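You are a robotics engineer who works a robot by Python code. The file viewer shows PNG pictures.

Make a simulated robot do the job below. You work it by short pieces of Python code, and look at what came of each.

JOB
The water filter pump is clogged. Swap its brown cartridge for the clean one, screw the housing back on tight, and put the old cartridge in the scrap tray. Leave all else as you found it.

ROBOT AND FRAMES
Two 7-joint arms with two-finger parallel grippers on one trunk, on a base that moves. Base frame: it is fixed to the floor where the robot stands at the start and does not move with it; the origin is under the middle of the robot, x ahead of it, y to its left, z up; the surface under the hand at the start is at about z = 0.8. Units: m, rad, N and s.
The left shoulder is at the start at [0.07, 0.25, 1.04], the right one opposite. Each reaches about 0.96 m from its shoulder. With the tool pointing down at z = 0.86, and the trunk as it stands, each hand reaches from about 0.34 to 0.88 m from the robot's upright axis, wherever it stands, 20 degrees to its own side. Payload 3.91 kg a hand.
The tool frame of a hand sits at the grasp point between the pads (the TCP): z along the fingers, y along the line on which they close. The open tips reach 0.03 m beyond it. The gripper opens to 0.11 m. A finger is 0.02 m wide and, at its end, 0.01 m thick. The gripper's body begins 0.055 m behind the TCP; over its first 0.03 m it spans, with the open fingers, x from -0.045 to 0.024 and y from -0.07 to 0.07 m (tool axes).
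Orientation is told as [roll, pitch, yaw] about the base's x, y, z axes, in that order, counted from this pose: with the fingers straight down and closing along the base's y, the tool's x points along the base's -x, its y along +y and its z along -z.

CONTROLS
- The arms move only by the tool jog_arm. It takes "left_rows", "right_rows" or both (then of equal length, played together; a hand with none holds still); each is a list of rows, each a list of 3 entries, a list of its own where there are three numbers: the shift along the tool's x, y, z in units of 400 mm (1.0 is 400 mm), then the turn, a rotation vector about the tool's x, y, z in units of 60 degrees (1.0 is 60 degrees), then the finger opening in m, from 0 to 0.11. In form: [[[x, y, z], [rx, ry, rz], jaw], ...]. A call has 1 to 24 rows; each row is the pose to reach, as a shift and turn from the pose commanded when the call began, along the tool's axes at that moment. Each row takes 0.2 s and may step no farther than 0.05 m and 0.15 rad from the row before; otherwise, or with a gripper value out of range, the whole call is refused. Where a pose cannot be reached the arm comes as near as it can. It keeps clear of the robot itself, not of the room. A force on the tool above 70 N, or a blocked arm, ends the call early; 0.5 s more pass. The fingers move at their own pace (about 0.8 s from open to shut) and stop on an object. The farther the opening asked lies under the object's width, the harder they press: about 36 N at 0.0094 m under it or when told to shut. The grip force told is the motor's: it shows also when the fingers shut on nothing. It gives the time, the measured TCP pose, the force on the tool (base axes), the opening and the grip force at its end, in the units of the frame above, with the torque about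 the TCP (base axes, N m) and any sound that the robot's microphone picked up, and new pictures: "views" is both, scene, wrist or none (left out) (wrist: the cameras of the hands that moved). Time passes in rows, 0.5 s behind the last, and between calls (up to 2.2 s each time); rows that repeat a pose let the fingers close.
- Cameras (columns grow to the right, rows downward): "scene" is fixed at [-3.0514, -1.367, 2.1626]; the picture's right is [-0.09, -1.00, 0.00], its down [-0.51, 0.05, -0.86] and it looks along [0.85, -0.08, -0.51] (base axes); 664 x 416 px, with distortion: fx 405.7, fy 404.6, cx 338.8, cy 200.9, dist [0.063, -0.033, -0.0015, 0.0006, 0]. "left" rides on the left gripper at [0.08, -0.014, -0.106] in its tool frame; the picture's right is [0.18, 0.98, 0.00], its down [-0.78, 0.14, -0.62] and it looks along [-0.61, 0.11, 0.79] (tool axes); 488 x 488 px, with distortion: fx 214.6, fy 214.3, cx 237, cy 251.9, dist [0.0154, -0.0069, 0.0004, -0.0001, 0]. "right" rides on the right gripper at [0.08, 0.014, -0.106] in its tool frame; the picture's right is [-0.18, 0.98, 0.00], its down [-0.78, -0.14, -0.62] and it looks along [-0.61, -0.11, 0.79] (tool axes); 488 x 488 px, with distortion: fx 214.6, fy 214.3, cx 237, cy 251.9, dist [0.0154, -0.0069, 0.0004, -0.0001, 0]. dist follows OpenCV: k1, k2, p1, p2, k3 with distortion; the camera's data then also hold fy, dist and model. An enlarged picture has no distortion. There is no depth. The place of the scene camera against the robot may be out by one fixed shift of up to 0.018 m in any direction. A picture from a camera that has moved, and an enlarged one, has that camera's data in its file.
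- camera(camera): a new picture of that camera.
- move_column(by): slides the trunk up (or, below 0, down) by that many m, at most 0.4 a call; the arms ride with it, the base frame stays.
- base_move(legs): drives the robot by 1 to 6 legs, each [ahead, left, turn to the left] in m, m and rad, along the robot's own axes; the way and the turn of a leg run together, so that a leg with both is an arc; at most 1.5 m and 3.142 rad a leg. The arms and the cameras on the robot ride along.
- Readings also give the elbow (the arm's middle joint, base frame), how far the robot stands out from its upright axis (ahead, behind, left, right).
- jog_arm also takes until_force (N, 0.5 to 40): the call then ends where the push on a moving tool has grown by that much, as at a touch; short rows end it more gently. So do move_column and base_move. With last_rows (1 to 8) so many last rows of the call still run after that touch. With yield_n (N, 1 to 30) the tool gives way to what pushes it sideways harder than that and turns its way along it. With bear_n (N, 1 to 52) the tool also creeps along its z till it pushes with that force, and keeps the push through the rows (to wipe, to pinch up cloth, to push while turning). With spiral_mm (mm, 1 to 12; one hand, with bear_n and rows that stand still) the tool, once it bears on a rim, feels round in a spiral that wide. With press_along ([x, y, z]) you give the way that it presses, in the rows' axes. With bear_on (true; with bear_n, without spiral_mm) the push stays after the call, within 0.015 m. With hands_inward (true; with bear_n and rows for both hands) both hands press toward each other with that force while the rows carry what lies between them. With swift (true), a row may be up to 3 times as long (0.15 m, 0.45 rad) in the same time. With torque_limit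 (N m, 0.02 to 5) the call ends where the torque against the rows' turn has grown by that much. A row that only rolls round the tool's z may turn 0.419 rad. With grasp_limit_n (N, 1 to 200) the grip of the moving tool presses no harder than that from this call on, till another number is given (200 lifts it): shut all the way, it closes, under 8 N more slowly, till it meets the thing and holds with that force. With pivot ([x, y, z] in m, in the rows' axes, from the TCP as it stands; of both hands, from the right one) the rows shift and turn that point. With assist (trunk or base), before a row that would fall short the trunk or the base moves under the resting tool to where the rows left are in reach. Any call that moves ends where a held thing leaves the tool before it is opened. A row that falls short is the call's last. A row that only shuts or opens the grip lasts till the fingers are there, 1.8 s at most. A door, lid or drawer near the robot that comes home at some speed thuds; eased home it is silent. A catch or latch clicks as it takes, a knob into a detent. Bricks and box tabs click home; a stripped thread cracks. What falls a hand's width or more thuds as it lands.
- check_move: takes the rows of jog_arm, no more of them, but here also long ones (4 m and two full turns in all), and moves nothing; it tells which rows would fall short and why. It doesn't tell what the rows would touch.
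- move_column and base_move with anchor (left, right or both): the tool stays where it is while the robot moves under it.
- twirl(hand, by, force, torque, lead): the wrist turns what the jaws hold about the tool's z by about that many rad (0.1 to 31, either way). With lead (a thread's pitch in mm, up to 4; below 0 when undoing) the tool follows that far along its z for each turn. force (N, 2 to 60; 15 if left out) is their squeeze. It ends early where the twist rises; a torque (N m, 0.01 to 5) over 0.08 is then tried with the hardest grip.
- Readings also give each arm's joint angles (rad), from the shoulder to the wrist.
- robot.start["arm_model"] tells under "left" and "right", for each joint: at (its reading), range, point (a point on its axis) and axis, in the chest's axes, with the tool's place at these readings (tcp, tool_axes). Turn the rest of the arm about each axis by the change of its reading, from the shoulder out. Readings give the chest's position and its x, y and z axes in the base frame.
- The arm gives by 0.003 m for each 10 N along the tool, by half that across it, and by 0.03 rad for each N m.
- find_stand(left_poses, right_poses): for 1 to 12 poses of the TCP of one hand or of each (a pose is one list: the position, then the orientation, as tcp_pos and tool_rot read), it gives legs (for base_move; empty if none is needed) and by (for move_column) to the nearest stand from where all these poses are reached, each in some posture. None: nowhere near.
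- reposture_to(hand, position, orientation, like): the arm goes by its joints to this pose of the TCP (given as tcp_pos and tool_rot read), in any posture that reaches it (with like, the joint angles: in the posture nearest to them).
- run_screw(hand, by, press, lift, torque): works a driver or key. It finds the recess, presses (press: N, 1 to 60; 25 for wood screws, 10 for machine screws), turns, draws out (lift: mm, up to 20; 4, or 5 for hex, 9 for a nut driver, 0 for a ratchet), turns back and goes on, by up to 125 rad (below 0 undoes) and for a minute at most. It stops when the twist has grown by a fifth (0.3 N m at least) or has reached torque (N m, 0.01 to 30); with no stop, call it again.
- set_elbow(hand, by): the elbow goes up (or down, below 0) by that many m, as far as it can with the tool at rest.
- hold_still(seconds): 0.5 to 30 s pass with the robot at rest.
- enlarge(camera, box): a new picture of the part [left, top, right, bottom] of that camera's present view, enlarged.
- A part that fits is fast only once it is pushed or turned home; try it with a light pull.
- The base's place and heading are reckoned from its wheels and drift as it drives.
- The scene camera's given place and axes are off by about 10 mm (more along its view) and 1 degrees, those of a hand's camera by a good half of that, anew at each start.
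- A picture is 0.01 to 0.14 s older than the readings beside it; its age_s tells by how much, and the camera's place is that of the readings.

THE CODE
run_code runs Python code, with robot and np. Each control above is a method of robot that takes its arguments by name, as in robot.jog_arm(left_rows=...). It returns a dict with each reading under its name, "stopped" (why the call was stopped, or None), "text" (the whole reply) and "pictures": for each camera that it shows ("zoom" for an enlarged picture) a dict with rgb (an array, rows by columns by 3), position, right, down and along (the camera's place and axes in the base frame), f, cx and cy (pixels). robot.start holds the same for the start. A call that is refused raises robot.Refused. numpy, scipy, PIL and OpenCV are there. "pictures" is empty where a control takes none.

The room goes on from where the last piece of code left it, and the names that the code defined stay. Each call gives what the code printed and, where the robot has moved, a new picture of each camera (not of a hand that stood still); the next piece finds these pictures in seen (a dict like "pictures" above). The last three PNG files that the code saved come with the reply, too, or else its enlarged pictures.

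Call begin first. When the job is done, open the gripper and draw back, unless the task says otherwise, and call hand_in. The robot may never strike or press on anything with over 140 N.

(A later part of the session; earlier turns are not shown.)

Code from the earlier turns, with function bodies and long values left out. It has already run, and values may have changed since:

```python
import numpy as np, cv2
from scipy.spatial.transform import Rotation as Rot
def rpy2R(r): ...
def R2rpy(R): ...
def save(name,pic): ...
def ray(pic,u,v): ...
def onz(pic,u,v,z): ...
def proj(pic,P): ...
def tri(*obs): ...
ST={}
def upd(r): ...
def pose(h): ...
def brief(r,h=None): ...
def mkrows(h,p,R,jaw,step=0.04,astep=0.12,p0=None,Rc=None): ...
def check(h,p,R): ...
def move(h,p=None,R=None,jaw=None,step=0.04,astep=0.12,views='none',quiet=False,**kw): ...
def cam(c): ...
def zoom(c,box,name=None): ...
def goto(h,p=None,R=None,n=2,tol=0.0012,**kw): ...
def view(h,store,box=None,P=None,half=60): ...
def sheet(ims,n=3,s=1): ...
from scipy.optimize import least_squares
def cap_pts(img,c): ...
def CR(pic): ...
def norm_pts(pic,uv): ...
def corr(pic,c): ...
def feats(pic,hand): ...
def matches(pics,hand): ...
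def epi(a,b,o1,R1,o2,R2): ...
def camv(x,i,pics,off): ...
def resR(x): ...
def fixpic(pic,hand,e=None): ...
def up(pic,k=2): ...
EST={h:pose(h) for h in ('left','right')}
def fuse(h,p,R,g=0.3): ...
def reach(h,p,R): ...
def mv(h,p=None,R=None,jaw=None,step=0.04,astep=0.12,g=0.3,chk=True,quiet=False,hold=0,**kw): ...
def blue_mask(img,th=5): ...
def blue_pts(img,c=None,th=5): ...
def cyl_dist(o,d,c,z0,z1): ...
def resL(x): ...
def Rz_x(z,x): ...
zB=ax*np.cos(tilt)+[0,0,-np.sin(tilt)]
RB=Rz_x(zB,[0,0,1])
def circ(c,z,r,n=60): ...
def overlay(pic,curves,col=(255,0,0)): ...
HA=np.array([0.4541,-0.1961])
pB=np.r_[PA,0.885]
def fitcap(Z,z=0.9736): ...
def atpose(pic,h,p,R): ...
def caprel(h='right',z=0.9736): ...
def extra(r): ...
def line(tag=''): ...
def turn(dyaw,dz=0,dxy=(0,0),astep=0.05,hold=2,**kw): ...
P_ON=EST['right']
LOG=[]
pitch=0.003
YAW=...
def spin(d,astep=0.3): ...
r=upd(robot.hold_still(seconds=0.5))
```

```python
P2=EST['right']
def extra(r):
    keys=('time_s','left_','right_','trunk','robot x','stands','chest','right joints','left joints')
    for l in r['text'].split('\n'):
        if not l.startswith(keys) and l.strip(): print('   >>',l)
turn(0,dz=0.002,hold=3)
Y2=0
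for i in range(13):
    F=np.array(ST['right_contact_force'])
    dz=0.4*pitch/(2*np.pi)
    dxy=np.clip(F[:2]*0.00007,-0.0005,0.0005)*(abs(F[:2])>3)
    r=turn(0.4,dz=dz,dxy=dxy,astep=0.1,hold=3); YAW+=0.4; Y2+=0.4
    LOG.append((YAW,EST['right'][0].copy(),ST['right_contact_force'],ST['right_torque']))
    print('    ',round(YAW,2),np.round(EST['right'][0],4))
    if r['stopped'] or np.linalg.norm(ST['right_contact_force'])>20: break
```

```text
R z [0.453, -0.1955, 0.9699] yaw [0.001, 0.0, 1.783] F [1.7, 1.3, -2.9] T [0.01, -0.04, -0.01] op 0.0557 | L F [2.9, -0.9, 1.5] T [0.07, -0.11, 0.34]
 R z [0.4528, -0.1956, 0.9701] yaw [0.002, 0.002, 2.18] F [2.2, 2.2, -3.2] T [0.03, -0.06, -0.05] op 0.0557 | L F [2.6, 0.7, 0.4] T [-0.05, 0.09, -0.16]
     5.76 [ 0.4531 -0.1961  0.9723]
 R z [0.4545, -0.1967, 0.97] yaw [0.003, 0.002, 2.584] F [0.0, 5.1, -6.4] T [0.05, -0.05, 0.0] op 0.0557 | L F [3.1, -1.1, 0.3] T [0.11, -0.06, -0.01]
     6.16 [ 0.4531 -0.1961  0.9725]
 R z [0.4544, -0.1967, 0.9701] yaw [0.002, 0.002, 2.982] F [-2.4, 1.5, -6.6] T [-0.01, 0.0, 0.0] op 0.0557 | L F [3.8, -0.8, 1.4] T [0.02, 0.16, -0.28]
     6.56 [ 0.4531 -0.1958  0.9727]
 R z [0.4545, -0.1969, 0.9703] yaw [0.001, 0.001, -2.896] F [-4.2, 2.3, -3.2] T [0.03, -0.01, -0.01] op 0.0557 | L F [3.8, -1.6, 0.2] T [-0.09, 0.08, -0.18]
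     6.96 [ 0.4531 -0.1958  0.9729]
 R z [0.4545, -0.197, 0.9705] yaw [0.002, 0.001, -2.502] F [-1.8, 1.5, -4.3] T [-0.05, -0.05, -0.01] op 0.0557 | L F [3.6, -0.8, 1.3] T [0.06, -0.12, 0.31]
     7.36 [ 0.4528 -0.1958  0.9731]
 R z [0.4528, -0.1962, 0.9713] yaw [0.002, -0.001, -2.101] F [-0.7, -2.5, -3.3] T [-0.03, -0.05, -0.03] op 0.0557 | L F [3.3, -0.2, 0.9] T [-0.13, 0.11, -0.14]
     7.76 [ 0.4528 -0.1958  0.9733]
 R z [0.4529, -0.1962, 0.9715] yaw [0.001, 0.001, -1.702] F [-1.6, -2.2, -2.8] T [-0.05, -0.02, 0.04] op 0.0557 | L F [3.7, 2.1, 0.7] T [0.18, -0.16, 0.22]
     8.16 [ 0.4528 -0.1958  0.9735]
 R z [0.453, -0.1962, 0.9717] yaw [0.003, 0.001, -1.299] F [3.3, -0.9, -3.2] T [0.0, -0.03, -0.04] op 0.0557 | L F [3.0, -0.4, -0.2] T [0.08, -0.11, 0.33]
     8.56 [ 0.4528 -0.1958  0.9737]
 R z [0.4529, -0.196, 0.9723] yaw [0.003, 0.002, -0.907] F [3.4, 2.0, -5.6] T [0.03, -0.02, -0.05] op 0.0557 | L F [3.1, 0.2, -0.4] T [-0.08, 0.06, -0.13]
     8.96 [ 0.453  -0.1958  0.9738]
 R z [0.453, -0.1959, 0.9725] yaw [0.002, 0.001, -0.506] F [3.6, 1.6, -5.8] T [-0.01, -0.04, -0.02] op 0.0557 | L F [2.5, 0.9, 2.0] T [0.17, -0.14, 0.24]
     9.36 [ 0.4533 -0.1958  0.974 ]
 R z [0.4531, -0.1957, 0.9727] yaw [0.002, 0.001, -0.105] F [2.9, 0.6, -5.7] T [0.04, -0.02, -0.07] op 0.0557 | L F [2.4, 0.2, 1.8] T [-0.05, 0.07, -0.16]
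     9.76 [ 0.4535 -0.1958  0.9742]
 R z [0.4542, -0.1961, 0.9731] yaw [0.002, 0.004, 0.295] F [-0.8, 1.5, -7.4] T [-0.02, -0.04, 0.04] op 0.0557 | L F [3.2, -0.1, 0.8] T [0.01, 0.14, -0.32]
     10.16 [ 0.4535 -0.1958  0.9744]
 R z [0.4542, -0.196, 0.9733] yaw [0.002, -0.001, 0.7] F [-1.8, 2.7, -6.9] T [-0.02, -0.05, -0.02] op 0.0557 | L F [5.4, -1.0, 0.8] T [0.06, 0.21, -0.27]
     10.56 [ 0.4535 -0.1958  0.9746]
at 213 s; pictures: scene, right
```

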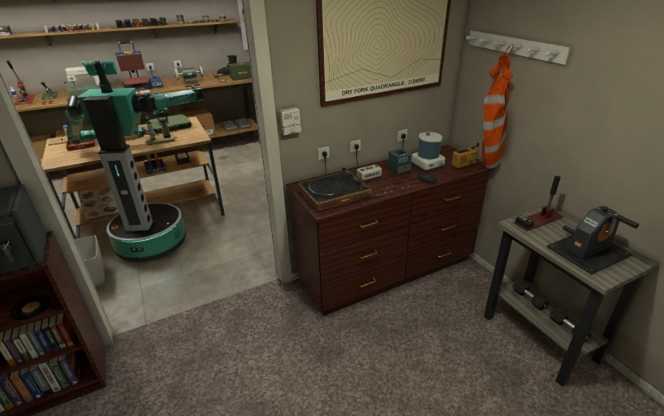

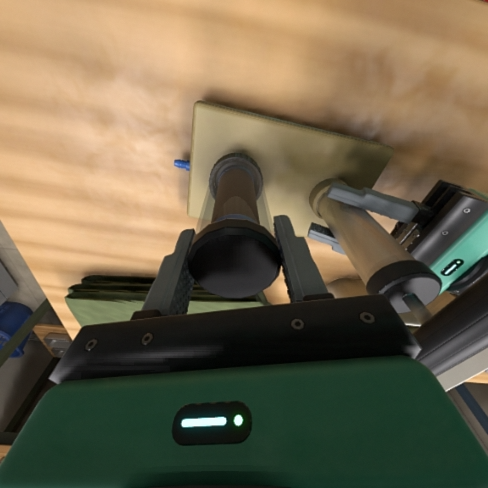

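```python
turn(0,dz=-0.002,hold=3)
mv('right',jaw=0.075,g=0,chk=False,hold=2,quiet=True); line('open')
spin(-5.2)
mv('right',[0.4531,-0.1960,EST['right'][0][2]],g=0,chk=False,hold=1,quiet=True)
zs=zoom('scene',[145,110,185,150],'m2.png')
mv('right',jaw=0.0,g=0,chk=False,hold=3,quiet=True,grasp_limit_n=10); line('light')
mv('right',jaw=0.0,g=0,chk=False,hold=3,quiet=True,grasp_limit_n=25); line('firm')
P3=EST['right']; Y3_0=YAW
turn(0,dz=0.0025,hold=3)
Y2=0
for i in range(13):
    F=np.array(ST['right_contact_force'])
    dz=0.4*pitch/(2*np.pi)
    dxy=np.clip(F[:2]*0.00007,-0.0005,0.0005)*(abs(F[:2])>3)
    r=turn(0.4,dz=dz,dxy=dxy,astep=0.1,hold=3); YAW+=0.4; Y2+=0.4
    LOG.append((YAW,EST['right'][0].copy(),ST['right_contact_force'],ST['right_torque']))
    print('    ',round(YAW,2),np.round(EST['right'][0],4))
    if r['stopped'] or np.linalg.norm(ST['right_contact_force'])>20 or ST['right_contact_force'][2]>-2.2: break
```

```text
R z [0.4542, -0.1959, 0.9733] yaw [0.002, -0.001, 0.7] F [-1.8, 1.9, -0.4] T [0.03, 0.01, 0.0] op 0.0557 | L F [4.2, -0.2, 0.9] T [-0.01, 0.12, -0.15]
open R z [0.455, -0.1965, 0.9722] yaw [0.003, -0.001, 0.698] F [0.0, 0.0, -0.2] T [0.0, 0.03, -0.02] op 0.0746 | L F [4.2, -0.3, 1.6] T [0.07, 0.18, -0.31]
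light R z [0.4532, -0.1973, 0.9736] yaw [0.0, -0.003, 1.784] F [3.7, -2.4, -1.1] T [-0.01, -0.02, -0.03] op 0.0566 | L F [3.4, 0.7, 0.7] T [0.16, -0.17, 0.27]
firm R z [0.4533, -0.1974, 0.9736] yaw [0.0, -0.003, 1.784] F [2.7, 1.3, -0.3] T [0.01, -0.05, 0.0] op 0.0559 | L F [2.3, 0.0, 0.9] T [0.05, 0.17, -0.2]
 R z [0.4533, -0.1974, 0.9736] yaw [0.0, -0.003, 1.784] F [3.0, 1.7, -5.6] T [0.01, -0.05, -0.01] op 0.0559 | L F [3.8, -0.5, 1.6] T [0.01, 0.15, -0.21]
 R z [0.4534, -0.1974, 0.9738] yaw [-0.001, -0.004, 2.181] F [-0.7, 2.0, -9.4] T [0.0, -0.05, -0.03] op 0.0559 | L F [3.5, -0.3, 1.6] T [0.09, 0.13, -0.2]
     10.96 [ 0.4531 -0.196   0.9753]
 R z [0.4534, -0.1973, 0.974] yaw [0.0, 0.0, 2.577] F [2.0, 1.8, -6.1] T [-0.04, -0.03, -0.03] op 0.0559 | L F [2.5, -0.4, 1.3] T [0.1, -0.12, 0.18]
     11.36 [ 0.4531 -0.196   0.9755]
 R z [0.4534, -0.1968, 0.9744] yaw [0.001, -0.001, 2.979] F [2.4, 0.9, -6.2] T [0.0, -0.05, -0.06] op 0.0559 | L F [4.0, -0.1, 1.3] T [-0.06, 0.07, -0.14]
     11.76 [ 0.4531 -0.196   0.9757]
 R z [0.4534, -0.1967, 0.9745] yaw [-0.001, 0.002, -2.902] F [1.1, 2.0, -5.7] T [-0.03, -0.05, -0.06] op 0.0559 | L F [3.5, -0.4, 1.3] T [0.03, 0.07, -0.31]
     12.16 [ 0.4531 -0.196   0.9759]
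 R z [0.4535, -0.1966, 0.9747] yaw [-0.001, 0.001, -2.495] F [-1.9, 2.2, -6.5] T [0.05, -0.05, 0.01] op 0.0559 | L F [3.7, 0.6, 1.7] T [0.04, 0.15, -0.23]
     12.56 [ 0.4531 -0.196   0.9761]
 R z [0.4533, -0.1966, 0.9749] yaw [0.0, 0.001, -2.098] F [1.8, 2.0, -5.9] T [-0.03, -0.06, -0.01] op 0.0559 | L F [2.8, 0.6, 1.3] T [0.17, -0.14, 0.26]
     12.96 [ 0.4531 -0.196   0.9763]
 R z [0.4523, -0.195, 0.9753] yaw [0.0, 0.001, -1.699] F [1.6, 3.4, -5.0] T [-0.07, 0.0, 0.01] op 0.0559 | L F [4.1, -0.6, 0.5] T [0.01, 0.1, -0.07]
     13.36 [ 0.4531 -0.196   0.9764]
 R z [0.4523, -0.195, 0.9755] yaw [0.0, 0.002, -1.304] F [-1.6, 2.4, -6.2] T [0.02, -0.04, 0.0] op 0.0559 | L F [3.1, 1.0, 1.1] T [0.09, -0.14, 0.36]
     13.76 [ 0.4531 -0.1958  0.9766]
 R z [0.4522, -0.195, 0.9757] yaw [0.001, 0.002, -0.905] F [-1.6, 2.6, -3.8] T [-0.03, -0.02, 0.01] op 0.0559 | L F [4.0, 0.5, 1.5] T [0.05, 0.13, -0.27]
     14.16 [ 0.4531 -0.1958  0.9768]
 R z [0.4538, -0.1964, 0.9756] yaw [0.001, 0.003, -0.503] F [-2.6, -1.1, -6.0] T [-0.02, -0.01, 0.01] op 0.0559 | L F [3.4, 0.2, 1.6] T [0.0, 0.15, -0.26]
     14.56 [ 0.4531 -0.1958  0.977 ]
 R z [0.4538, -0.1965, 0.9758] yaw [0.0, -0.001, -0.101] F [-1.5, 2.5, -7.0] T [-0.02, -0.04, -0.04] op 0.0559 | L F [3.5, -0.4, 1.7] T [0.11, -0.09, 0.3]
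     14.96 [ 0.4531 -0.1958  0.9772]
 R z [0.4537, -0.1965, 0.976] yaw [0.001, -0.001, 0.301] F [-1.4, -1.2, -6.1] T [-0.02, -0.03, 0.03] op 0.0559 | L F [4.2, 0.8, 0.4] T [0.01, 0.11, -0.16]
     15.36 [ 0.4531 -0.1958  0.9774]
 R z [0.4529, -0.1973, 0.9756] yaw [0.0, -0.002, 0.699] F [2.6, 2.6, -6.2] T [-0.03, -0.06, -0.03] op 0.0559 | L F [3.2, 0.8, 2.3] T [-0.05, 0.02, -0.19]
     15.76 [ 0.4531 -0.1958  0.9776]
at 247 s; pictures: scene, right, m2.png
```

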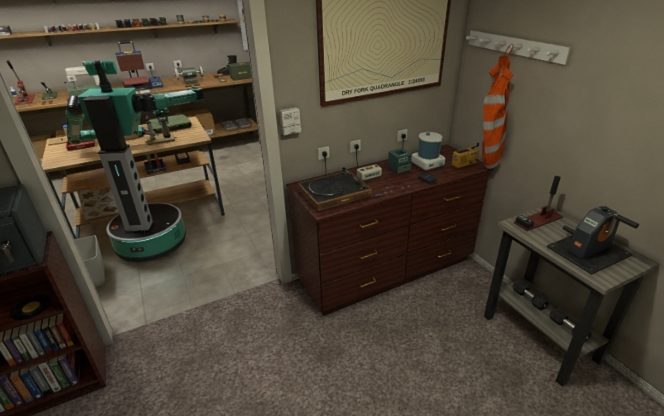

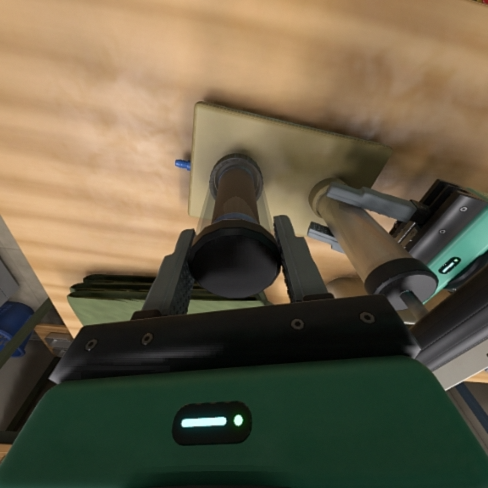

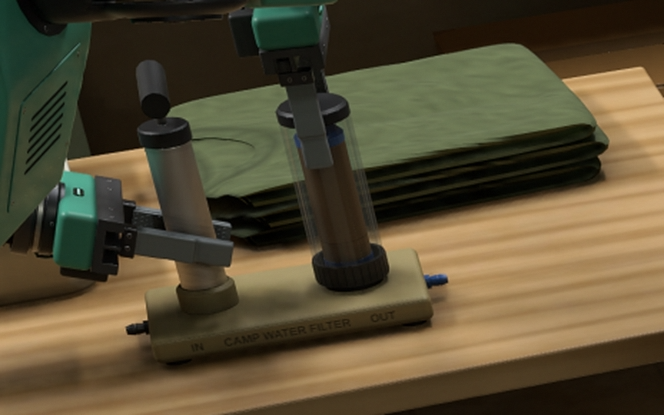

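```python
turn(0,dz=-0.0025,hold=3)
mv('right',jaw=0.075,g=0,chk=False,hold=2,quiet=True); line('open')
spin(-5.2)
mv('right',[0.4533,-0.1958,EST['right'][0][2]],g=0,chk=False,hold=1,quiet=True)
zs=zoom('scene',[145,110,185,150],'m2.png')
mv('right',jaw=0.0,g=0,chk=False,hold=3,quiet=True,grasp_limit_n=10); line('light')
mv('right',jaw=0.0,g=0,chk=False,hold=3,quiet=True,grasp_limit_n=25); line('firm')
P4=EST['right']; Y4_0=YAW
turn(0,dz=0.0025,hold=3)
Y2=0
for i in range(13):
    F=np.array(ST['right_contact_force'])
    dz=0.4*pitch/(2*np.pi)
    dxy=np.clip(F[:2]*0.00007,-0.0005,0.0005)*(abs(F[:2])>3)
    r=turn(0.4,dz=dz,dxy=dxy,astep=0.1,hold=3); YAW+=0.4; Y2+=0.4
    LOG.append((YAW,EST['right'][0].copy(),ST['right_contact_force'],ST['right_torque']))
    print('    ',round(YAW,2),np.round(EST['right'][0],4))
    if r['stopped'] or np.linalg.norm(ST['right_contact_force'])>20 or ST['right_contact_force'][2]>-2.2: break
```

```text
R z [0.453, -0.1973, 0.9756] yaw [0.0, -0.001, 0.697] F [-0.7, -1.4, 2.9] T [0.01, 0.0, 0.0] op 0.0559 | L F [4.1, -0.2, 1.3] T [0.0, 0.21, -0.24]
open R z [0.453, -0.1949, 0.976] yaw [0.003, 0.0, 0.697] F [0.6, 0.0, 0.3] T [-0.03, -0.01, -0.01] op 0.0749 | L F [3.9, 0.2, 1.7] T [0.05, 0.15, -0.28]
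light R z [0.4527, -0.197, 0.9737] yaw [0.002, -0.002, 1.785] F [-2.3, 1.2, 0.4] T [-0.01, -0.03, -0.01] op 0.056 | L F [3.5, 0.3, -0.4] T [0.1, -0.11, 0.3]
firm R z [0.4527, -0.197, 0.9737] yaw [0.0, 0.0, 1.785] F [-1.5, 1.9, -0.3] T [-0.02, -0.04, -0.01] op 0.0563 | L F [4.3, -0.5, 1.6] T [0.09, 0.12, -0.27]
 R z [0.4527, -0.197, 0.9737] yaw [0.0, 0.0, 1.785] F [-1.6, 2.5, -8.8] T [0.02, -0.04, -0.01] op 0.0563 | L F [2.7, -0.2, 1.0] T [0.03, 0.18, -0.28]
 R z [0.4527, -0.197, 0.9739] yaw [0.0, 0.0, 2.18] F [-1.8, 2.6, -6.0] T [0.0, -0.07, -0.03] op 0.0563 | L F [4.2, 0.5, 1.5] T [0.06, 0.15, -0.29]
     16.16 [ 0.4533 -0.1958  0.9778]
 R z [0.4527, -0.197, 0.9741] yaw [0.001, 0.001, 2.577] F [-2.7, 0.7, -6.3] T [-0.09, -0.06, 0.0] op 0.0563 | L F [3.5, 1.3, -0.1] T [0.18, -0.16, 0.23]
     16.56 [ 0.4533 -0.1958  0.978 ]
 R z [0.4526, -0.1971, 0.9743] yaw [-0.001, 0.002, 2.984] F [1.0, 5.2, -8.7] T [-0.03, -0.11, 0.0] op 0.0563 | L F [2.5, 0.2, 0.6] T [0.07, -0.13, 0.31]
     16.96 [ 0.4533 -0.1958  0.9782]
 R z [0.4531, -0.1959, 0.9762] yaw [0.001, 0.0, -2.904] F [-2.0, 1.7, -5.4] T [0.01, -0.05, 0.03] op 0.0563 | L F [3.6, 0.4, 0.5] T [-0.1, -0.08, -0.11]
     17.36 [ 0.4533 -0.1954  0.9784]
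 R z [0.4531, -0.1958, 0.9764] yaw [0.001, 0.0, -2.501] F [-2.3, -0.5, -4.9] T [-0.02, -0.07, -0.03] op 0.0563 | L F [3.5, 0.4, 0.5] T [0.0, 0.18, -0.22]
     17.76 [ 0.4533 -0.1954  0.9785]
 R z [0.453, -0.1958, 0.9766] yaw [0.0, 0.0, -2.097] F [1.5, -2.7, -5.6] T [0.01, -0.04, -0.05] op 0.0563 | L F [2.6, 0.0, 0.2] T [-0.08, 0.06, -0.14]
     18.16 [ 0.4533 -0.1954  0.9787]
 R z [0.4531, -0.1958, 0.9767] yaw [0.0, 0.001, -1.697] F [-0.6, -1.8, -5.0] T [-0.04, -0.05, -0.04] op 0.0563 | L F [4.7, 0.2, 1.5] T [-0.01, 0.16, -0.25]
     18.56 [ 0.4533 -0.1954  0.9789]
 R z [0.4531, -0.196, 0.9783] yaw [-0.002, 0.001, -1.302] F [0.4, 0.1, -1.1] T [-0.02, 0.0, 0.05] op 0.0563 | L F [2.8, 0.5, 1.2] T [0.02, 0.14, -0.31]
     18.96 [ 0.4533 -0.1954  0.9791]
at 272 s; pictures: scene, right, m2.png
```

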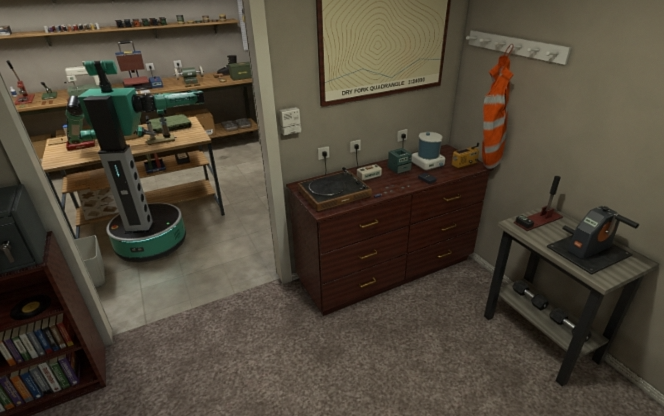

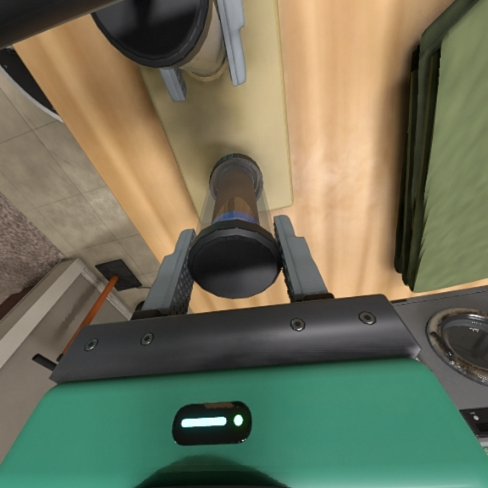

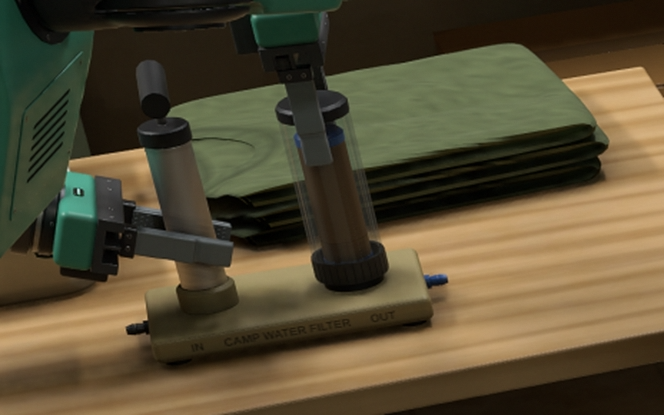

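```python
P_OFF=(EST['right'][0].copy(),EST['right'][1].copy()); Q_OFF=list(ST['right_joint angles'])
REF0=zoom('right',[165,140,305,280]); 
for dz in (0.004,0.008,0.015):
    r=turn(0,dz=dz,step=0.004,hold=1,until_force=6)
    if r['stopped']: break
else:
    zs=zoom('scene',[145,105,185,150],'m2.png')
    r=mv('right',P_OFF[0]+[0,0,0.165],P_OFF[1],step=0.01,g=0,until_force=6); line()
    zs=zoom('scene',[135,90,195,150],'m.png')
```

```text
R z [0.4521, -0.1956, 0.9839] yaw [-0.002, 0.001, -1.303] F [-0.6, 0.4, -1.0] T [-0.02, -0.01, 0.03] op 0.0563 | L F [4.7, 0.8, 1.2] T [-0.02, 0.05, -0.12]
 R z [0.4541, -0.1971, 0.9918] yaw [-0.002, 0.002, -1.303] F [-0.2, 0.0, -1.7] T [-0.01, -0.01, 0.04] op 0.0563 | L F [4.3, 2.2, 0.7] T [0.07, -0.15, 0.24]
 R z [0.454, -0.1959, 1.007] yaw [-0.002, 0.002, -1.303] F [0.2, 0.2, -0.6] T [0.04, -0.04, -0.03] op 0.0563 | L F [3.5, 1.6, 1.4] T [0.1, -0.13, 0.23]
right pos [0.4548, -0.197, 1.145] rot [-0.002, 0.001, -1.303] F [0.4, 0.8, -0.8] T [-0.02, -0.03, 0.0] open 0.0563 gf 21.1 elb [0.3391, -0.5458, 1.2735] q [1.677, 0.874, -1.414, 2.173, -1.379, 1.728, -0.518]
 R z [0.4548, -0.197, 1.145] yaw [-0.002, 0.001, -1.303] F [0.4, 0.8, -0.8] T [-0.02, -0.03, 0.0] op 0.0563 | L F [3.5, -0.4, -0.2] T [-0.09, 0.09, -0.12]
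at 281 s; pictures: scene, right, m2.png, m.png
```

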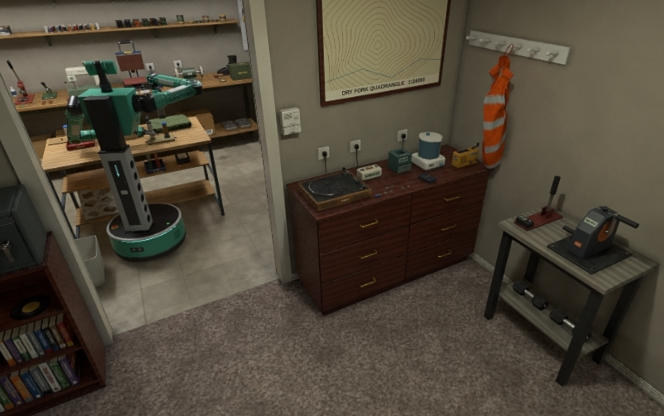

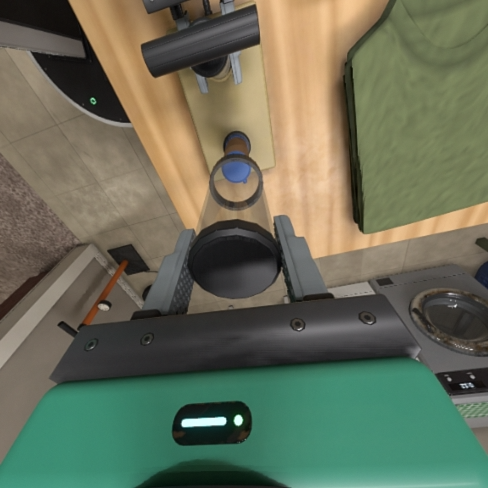

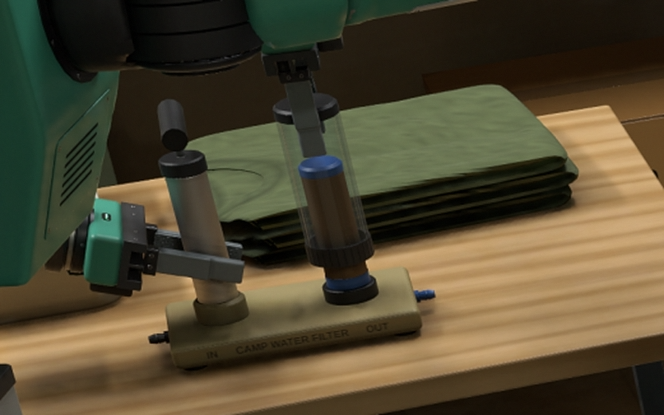

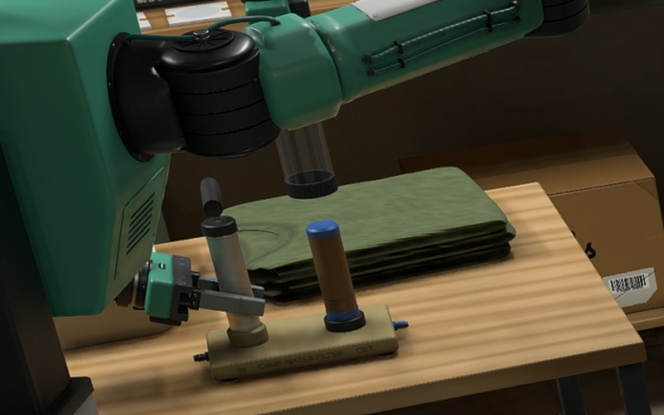

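```python
P_HI=EST['right']
mv('right',[0.45,-0.43,1.14],P_OFF[1],step=0.025,astep=0.08,g=0)
mv('right',[0.44,-0.43,1.09],[0,0,0.3],step=0.025,astep=0.08,g=0)
PB_HOLD=EST['left']
RV0=zoom('right',[300,40,470,210])
mv('left',jaw=0.07,g=0,chk=False,hold=3); 
RV1=zoom('right',[300,40,470,210])
mv('left',pB-zB*0.10,RB,step=0.015,until_force=8)
save('m.png',np.hstack([RV0['rgb'],RV1['rgb']]))
```

```text
right pos [0.4494, -0.4295, 1.14] rot [-0.002, 0.002, -1.303] F [-0.4, -0.3, 0.3] T [-0.03, -0.03, 0.01] open 0.0563 gf 21.1 elb [0.1568, -0.6425, 1.2492] q [1.681, 1.405, -1.417, 2.073, -1.428, 1.791, -1.154]
right pos [0.4383, -0.4303, 1.0902] rot [0.001, -0.005, 0.303] F [0.1, 0.5, -1.0] T [0.03, -0.03, 0.01] open 0.0563 gf 21.3 elb [0.1367, -0.6446, 1.237] q [1.52, 1.456, -1.384, 2.131, -1.506, 1.684, -2.766]
left pos [0.4163, -0.0862, 0.8842] rot [0.001, 1.212, 1.882] F [-0.8, -0.9, -0.6] T [0.03, 0.02, 0.0] open 0.0697 gf 0.2 elb [0.2511, 0.4394, 0.9368] q [0.532, 0.539, -1.274, 2.037, -2.599, 0.449, 0.127]
left pos [0.3874, 0.003, 0.9211] rot [0.001, 1.212, 1.882] F [0.4, -0.1, 0.4] T [0.01, 0.0, -0.01] open 0.0697 gf 0.0 elb [0.2197, 0.5269, 0.9909] q [0.532, 0.812, -1.258, 2.251, -2.525, 0.394, 0.131]
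at 295 s; pictures: scene, right, left, m.png
```

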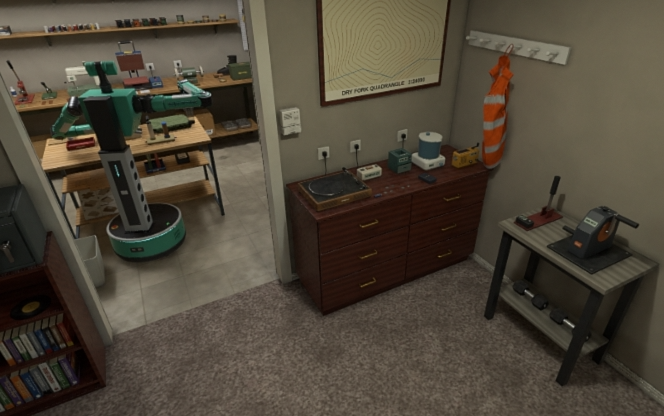

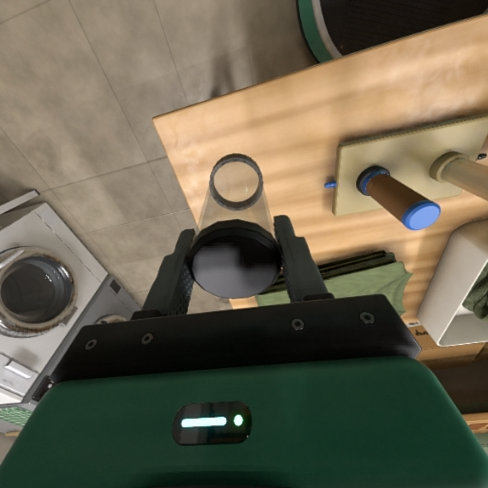

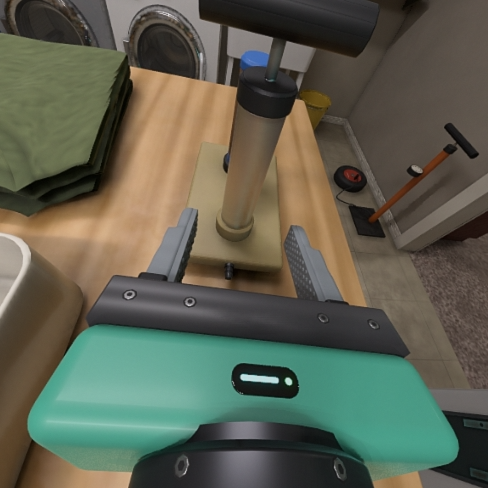

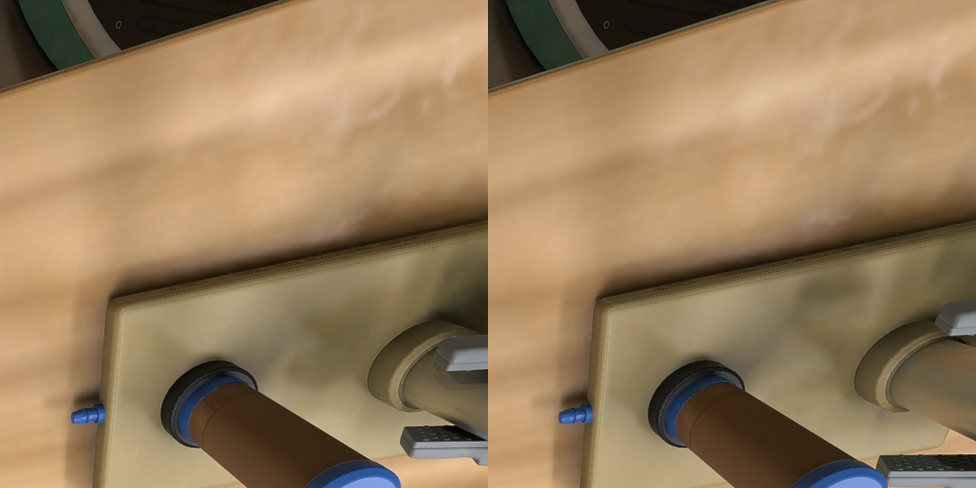

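```python
RL=rpy2R([0,0,1.876])
mv('left',[0.40,0.05,1.08],RB)
for p,R in [([0.45,0.03,1.12],RL),([0.4535,-0.196,1.10],RL)]:
    print(reach('left',p,R)[1])
    mv('left',p,R)
def fitblue(Z,ztop,c0,free_z=False):
    c=proj(Z,np.r_[c0,ztop])[0]
    pts=blue_pts(Z['rgb'],c); d=norm_pts(Z,pts[::4])@CR(Z).T; o=np.array(Z['position'])
    s=least_squares(lambda x:(cyl_dist(o,d,x[:2],x[2]-0.0064,x[2])-0.0192)/0.0004 if free_z else (cyl_dist(o,d,x[:2],ztop-0.0064,ztop)-x[2])/0.0004,np.r_[c0,ztop if free_z else 0.019],loss='cauchy',x_scale=0.001)
    return s.x
VO=[];view('left',VO,P=np.r_[HA,0.95],half=45)
Z=fixpic(VO[0]['zoom'],'left'); print(fitblue(Z,0.95,HA,True)); save('m.png',Z)
```

```text
left pos [0.3998, 0.0511, 1.0787] rot [-0.002, 1.218, 1.873] F [0.6, 0.0, -1.0] T [-0.02, -0.03, -0.03] open 0.0697 gf 0.0 elb [0.2513, 0.5764, 1.0918] q [0.864, 1.002, -1.147, 2.482, -2.142, 0.525, 0.202]
every row is in reach
left pos [0.4486, 0.0321, 1.1234] rot [0.0, 0.001, 1.872] F [-0.2, -0.3, 1.4] T [-0.01, -0.04, 0.02] open 0.0697 gf 0.1 elb [0.4446, 0.3985, 1.2429] q [1.583, 0.428, -1.368, 2.037, -1.471, 1.747, 0.351]
every row is in reach
left pos [0.4546, -0.1958, 1.1022] rot [0.003, 0.0, 1.874] F [0.3, -0.2, 0.4] T [-0.02, 0.0, 0.0] open 0.0697 gf 0.1 elb [0.463, 0.1747, 1.2508] q [1.597, -0.141, -1.449, 1.518, -1.555, 1.689, 0.393]
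[ 0.4545 -0.1964  0.9589]
at 302 s; pictures: scene, left, m.png
```

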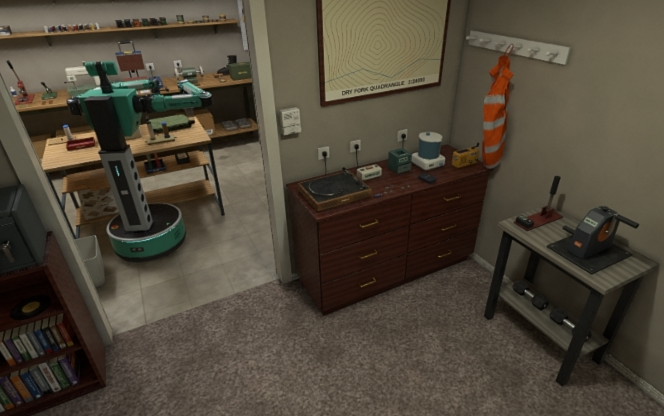

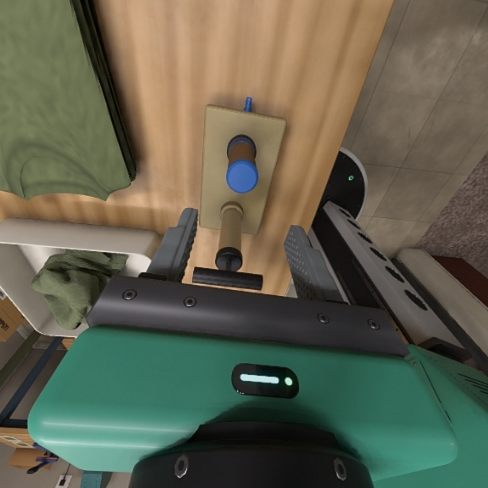

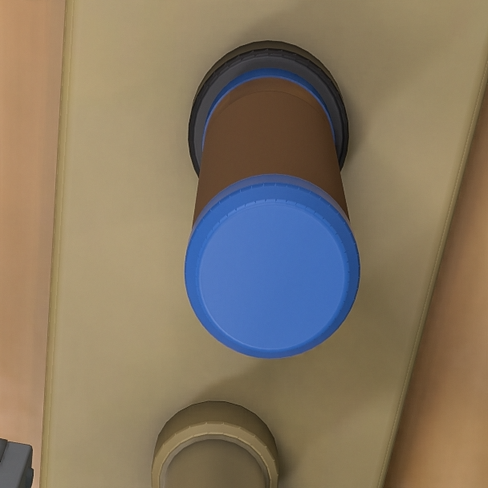

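```python
def cartrel(c0,zt,store=None,half=70):
    V=[];view('left',V,P=np.r_[c0,zt],half=half)
    Z=atpose(V[0]['zoom'],'left',*EST['left']); a=fitblue(Z,zt,c0,True); b=fitblue(Z,zt,c0,False)
    print('free z',a,'fixed z',b,'rel',b[:2]-EST['left'][0][:2],'own',fitblue(fixpic(V[0]['zoom'],'left'),zt,c0,False))
    if store is not None: store.append(V[0])
    return Z,b
mv('left',[0.4540,-0.1962,1.03],RL,step=0.02)
Z1,b=cartrel(HA,0.959,VO)
mv('left',[b[0],b[1],0.985],RL,step=0.01,until_force=5)
Z2,b=cartrel(HA,0.959,VO)
save('m.png',np.hstack([Z1['rgb'],Z2['rgb']]))
```

```text
left pos [0.4539, -0.1979, 1.027] rot [0.0, 0.001, 1.873] F [-0.1, 0.1, 0.4] T [-0.02, 0.04, 0.02] open 0.0697 gf 0.1 elb [0.466, 0.1751, 1.2114] q [1.503, -0.136, -1.548, 1.525, -1.642, 1.597, 0.391]
free z [ 0.4539 -0.196   0.9588] fixed z [ 0.454  -0.1961  0.0192] rel [0.     0.0006] own [ 0.4544 -0.1966  0.0193]
left pos [0.4537, -0.1964, 0.9849] rot [0.0, 0.001, 1.873] F [-0.7, 0.8, 0.4] T [0.02, 0.03, 0.04] open 0.0697 gf 0.1 elb [0.4614, 0.1755, 1.1871] q [1.449, -0.133, -1.606, 1.517, -1.693, 1.543, 0.386]
free z [ 0.4539 -0.1966  0.9581] fixed z [ 0.4542 -0.1971  0.0191] rel [ 0.0003 -0.0009] own [ 0.4557 -0.1962  0.0191]
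at 306 s; pictures: scene, left, m.png
```

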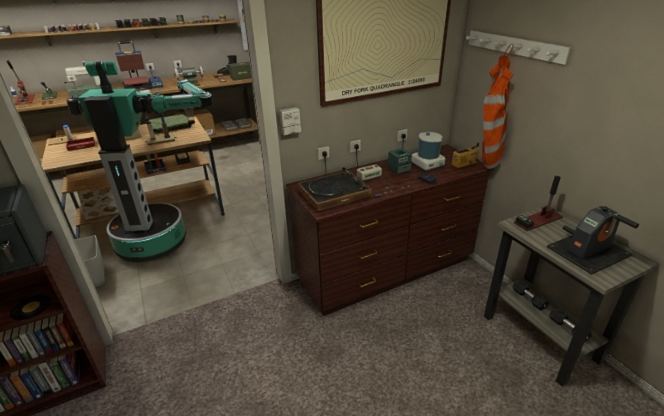

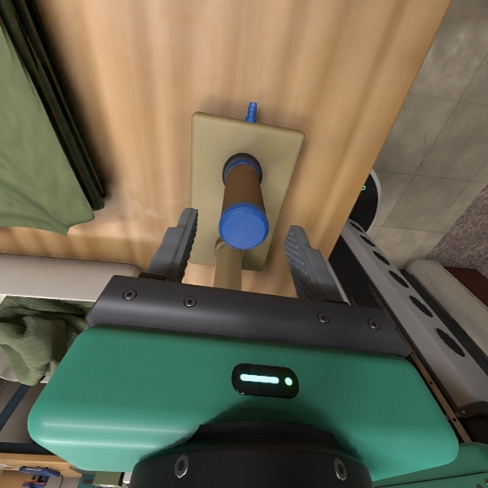

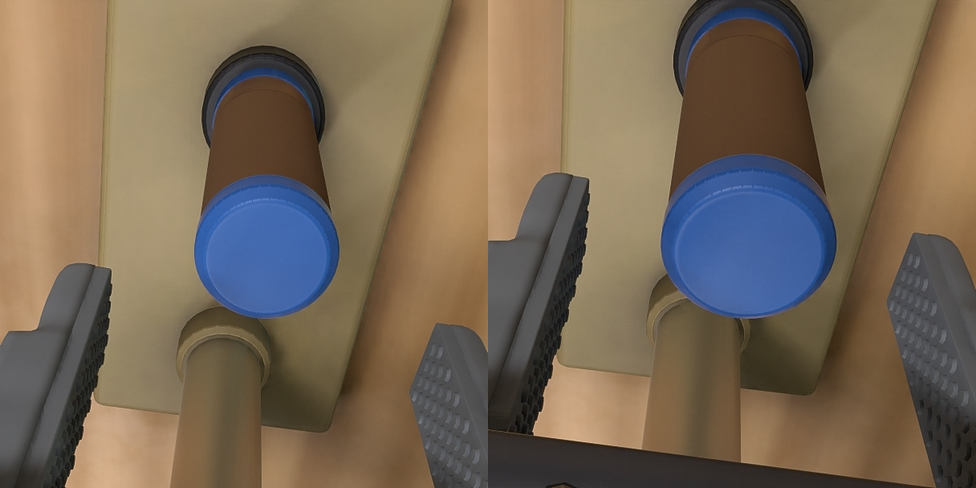

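```python
r=mv('left',[0.4541,-0.1965,0.950],RL,step=0.008,until_force=5)
def lineL(tag=''): print(tag,'L',ST['left_tcp_pos'],ST['left_tool_rot'],'F',ST['left_contact_force'],'T',ST['left_torque'],'op',ST['left_opening'],'gf',ST['left_gripper_force'],'EST',EST['left'][0])
mv('left',jaw=0.0,grasp_limit_n=8,hold=3,g=0,chk=False,quiet=True); lineL('light')
mv('left',jaw=0.0,grasp_limit_n=20,hold=3,g=0,chk=False,quiet=True); lineL('firm')
P_OLD=(EST['left'][0].copy(),EST['left'][1].copy())
Z_OLD,b=cartrel(HA,0.959,VO,half=80)
SC_OLD=zoom('scene',[150,112,180,147])
RS_OLD=zoom('right',[335,140,415,220])
for dz in (0.002,0.002,0.003,0.004):
    r=mv('left',EST['left'][0]+[0,0,dz],g=0,chk=False,hold=2,quiet=True); lineL(); extra(r)
    if r['stopped'] or abs(ST['left_contact_force'][2])>12: break
save('m.png',np.hstack([Z_OLD['rgb'],RS_OLD['rgb'],zoom('right',[335,140,415,220])['rgb']]))
```

```text
left pos [0.4529, -0.1963, 0.9499] rot [0.003, -0.001, 1.882] F [-0.5, 0.4, 0.4] T [0.01, 0.01, 0.0] open 0.0697 gf 0.0 elb [0.456, 0.1757, 1.1717] q [1.405, -0.138, -1.651, 1.497, -1.731, 1.503, 0.387]
light L [0.4532, -0.196, 0.9504] [-0.001, -0.004, 1.881] F [-0.6, 0.8, 0.4] T [0.04, -0.02, -0.02] op 0.0389 gf 6.9 EST [ 0.4537 -0.1964  0.95  ]
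firm L [0.4531, -0.1945, 0.9501] [0.002, -0.004, 1.88] F [-0.6, 0.4, 0.0] T [-0.05, 0.01, -0.01] op 0.0385 gf 21.2 EST [ 0.4537 -0.1964  0.95  ]
free z [ 0.454  -0.1968  0.9565] fixed z [ 0.455  -0.1985  0.0187] rel [ 0.0013 -0.002 ] own [ 0.4553 -0.1985  0.0188]
 L [0.4533, -0.1944, 0.9505] [0.001, -0.006, 1.882] F [0.2, 1.2, -1.5] T [0.0, -0.02, 0.0] op 0.0385 gf 21.7 EST [ 0.4537 -0.1964  0.952 ]
 L [0.4535, -0.197, 0.952] [0.0, -0.004, 1.882] F [-0.9, 0.1, -1.0] T [-0.01, 0.05, 0.0] op 0.0385 gf 21.5 EST [ 0.4537 -0.1964  0.954 ]
 L [0.4537, -0.1974, 0.9546] [0.001, -0.009, 1.882] F [-0.4, 0.1, -2.1] T [0.04, 0.07, 0.04] op 0.0385 gf 21.1 EST [ 0.4537 -0.1964  0.957 ]
 L [0.4538, -0.1966, 0.9588] [0.005, -0.008, 1.882] F [-1.4, 1.0, -1.1] T [0.01, 0.17, 0.01] op 0.0385 gf 20.8 EST [ 0.4537 -0.1964  0.961 ]
at 316 s; pictures: scene, left, m.png
```

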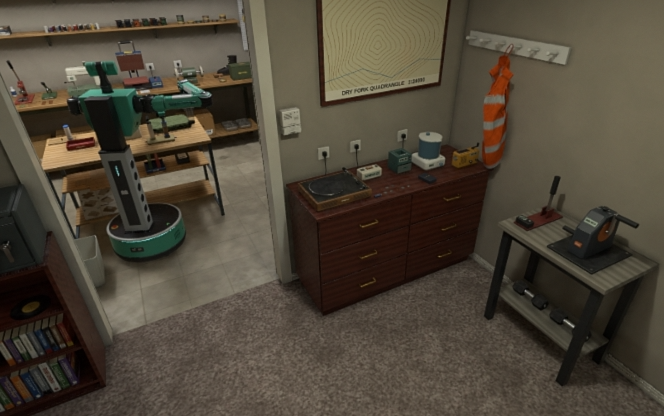

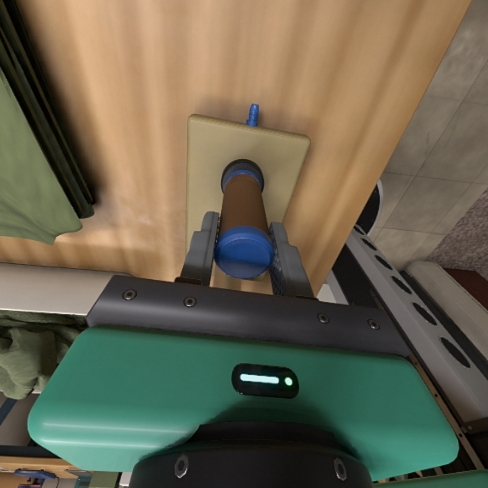

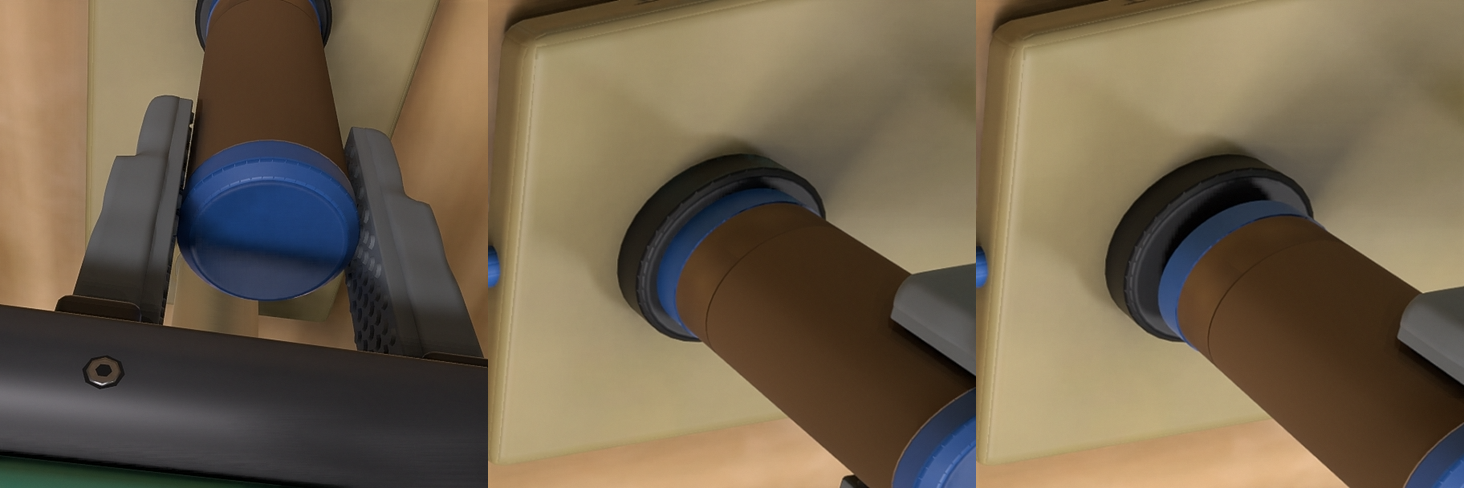

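```python
r=mv('left',EST['left'][0]+[0,0,0.035],step=0.005,g=0,chk=False,until_force=8); extra(r)
a=zoom('right',[335,140,415,220]); SC1=zoom('scene',[150,112,180,147])
r=mv('left',[0.454,-0.196,1.19],RL,step=0.025)
b=zoom('right',[345,150,405,210])
save('m.png',np.hstack([a['rgb'],b['rgb']])); save('m2.png',np.hstack([SC_OLD['rgb'],SC1['rgb']]))
SEAT_R=b
```

```text
left pos [0.4549, -0.1975, 0.9972] rot [-0.001, -0.002, 1.88] F [0.5, -0.6, -1.2] T [0.02, -0.01, 0.02] open 0.0385 gf 20.6 elb [0.4604, 0.1758, 1.196] q [1.468, -0.136, -1.593, 1.52, -1.679, 1.557, 0.396]
left pos [0.453, -0.1969, 1.1883] rot [-0.002, -0.002, 1.88] F [-0.5, -0.2, -2.5] T [0.02, 0.04, -0.01] open 0.0385 gf 21.0 elb [0.4544, 0.1682, 1.316] q [1.763, -0.152, -1.386, 1.456, -1.401, 1.744, 0.38]
at 320 s; pictures: scene, left, m.png, m2.png
```

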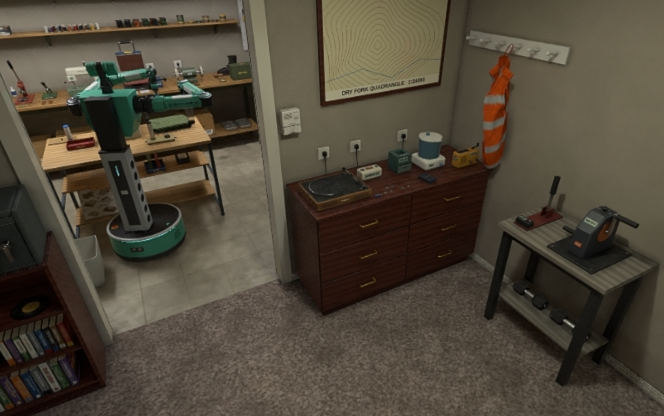

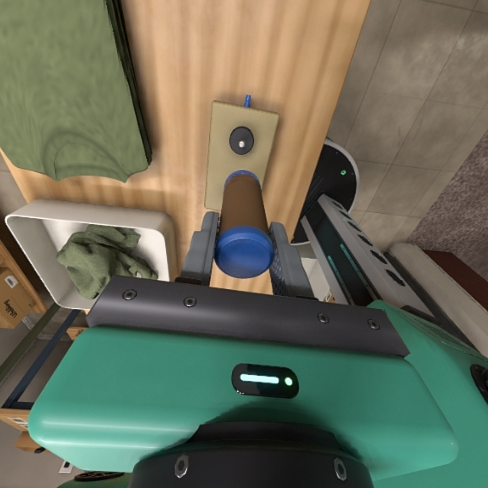

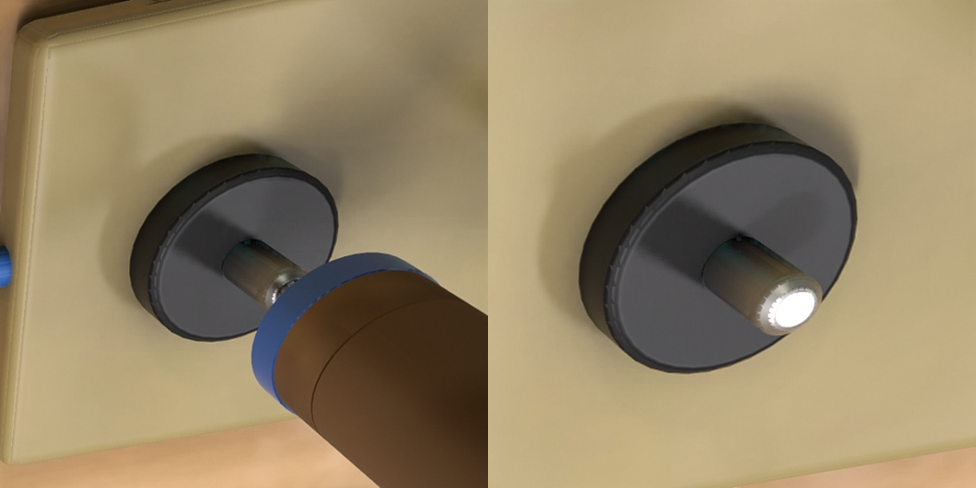

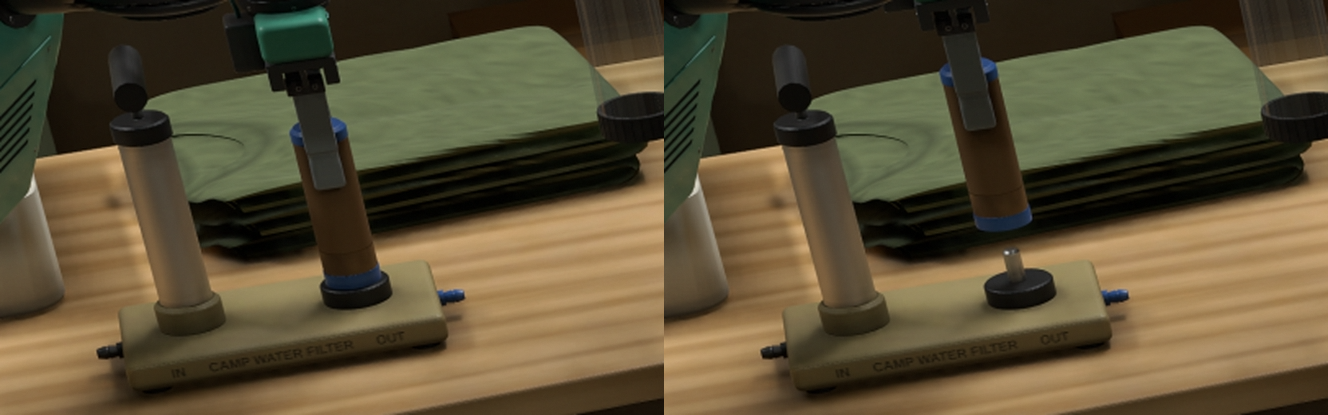

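```python
f=cam('left'); Zs=fixpic(zoom('left',[221,120,261,160]),'left')
Zh=zoom('left',[185,160,305,280]); ZhT=atpose(Zh,'left',np.zeros(3),np.eye(3))
def circT(c,r,n=60,axis=(0,0,1)):
    a=np.linspace(0,2*np.pi,n); R=Rz_x(axis,[1,0,0]); return np.array(c)+r*(np.outer(np.cos(a),R[:,0])+np.outer(np.sin(a),R[:,1]))
SR=fixpic(SEAT_R,'right')
cur=[circ([0.454,-0.1962],z,r) for z,r in ((0.824,0.0245),(0.835,0.0245),(0.836,0.006),(0.855,0.006))]
save('m.png',np.hstack([overlay(Zs,cur),overlay(SR,cur),overlay(ZhT,[circT([0,0,-0.007],0.0192),circT([0,0,0.114],0.0192)])]))
```

```text
at 320 s; pictures: m.png
```

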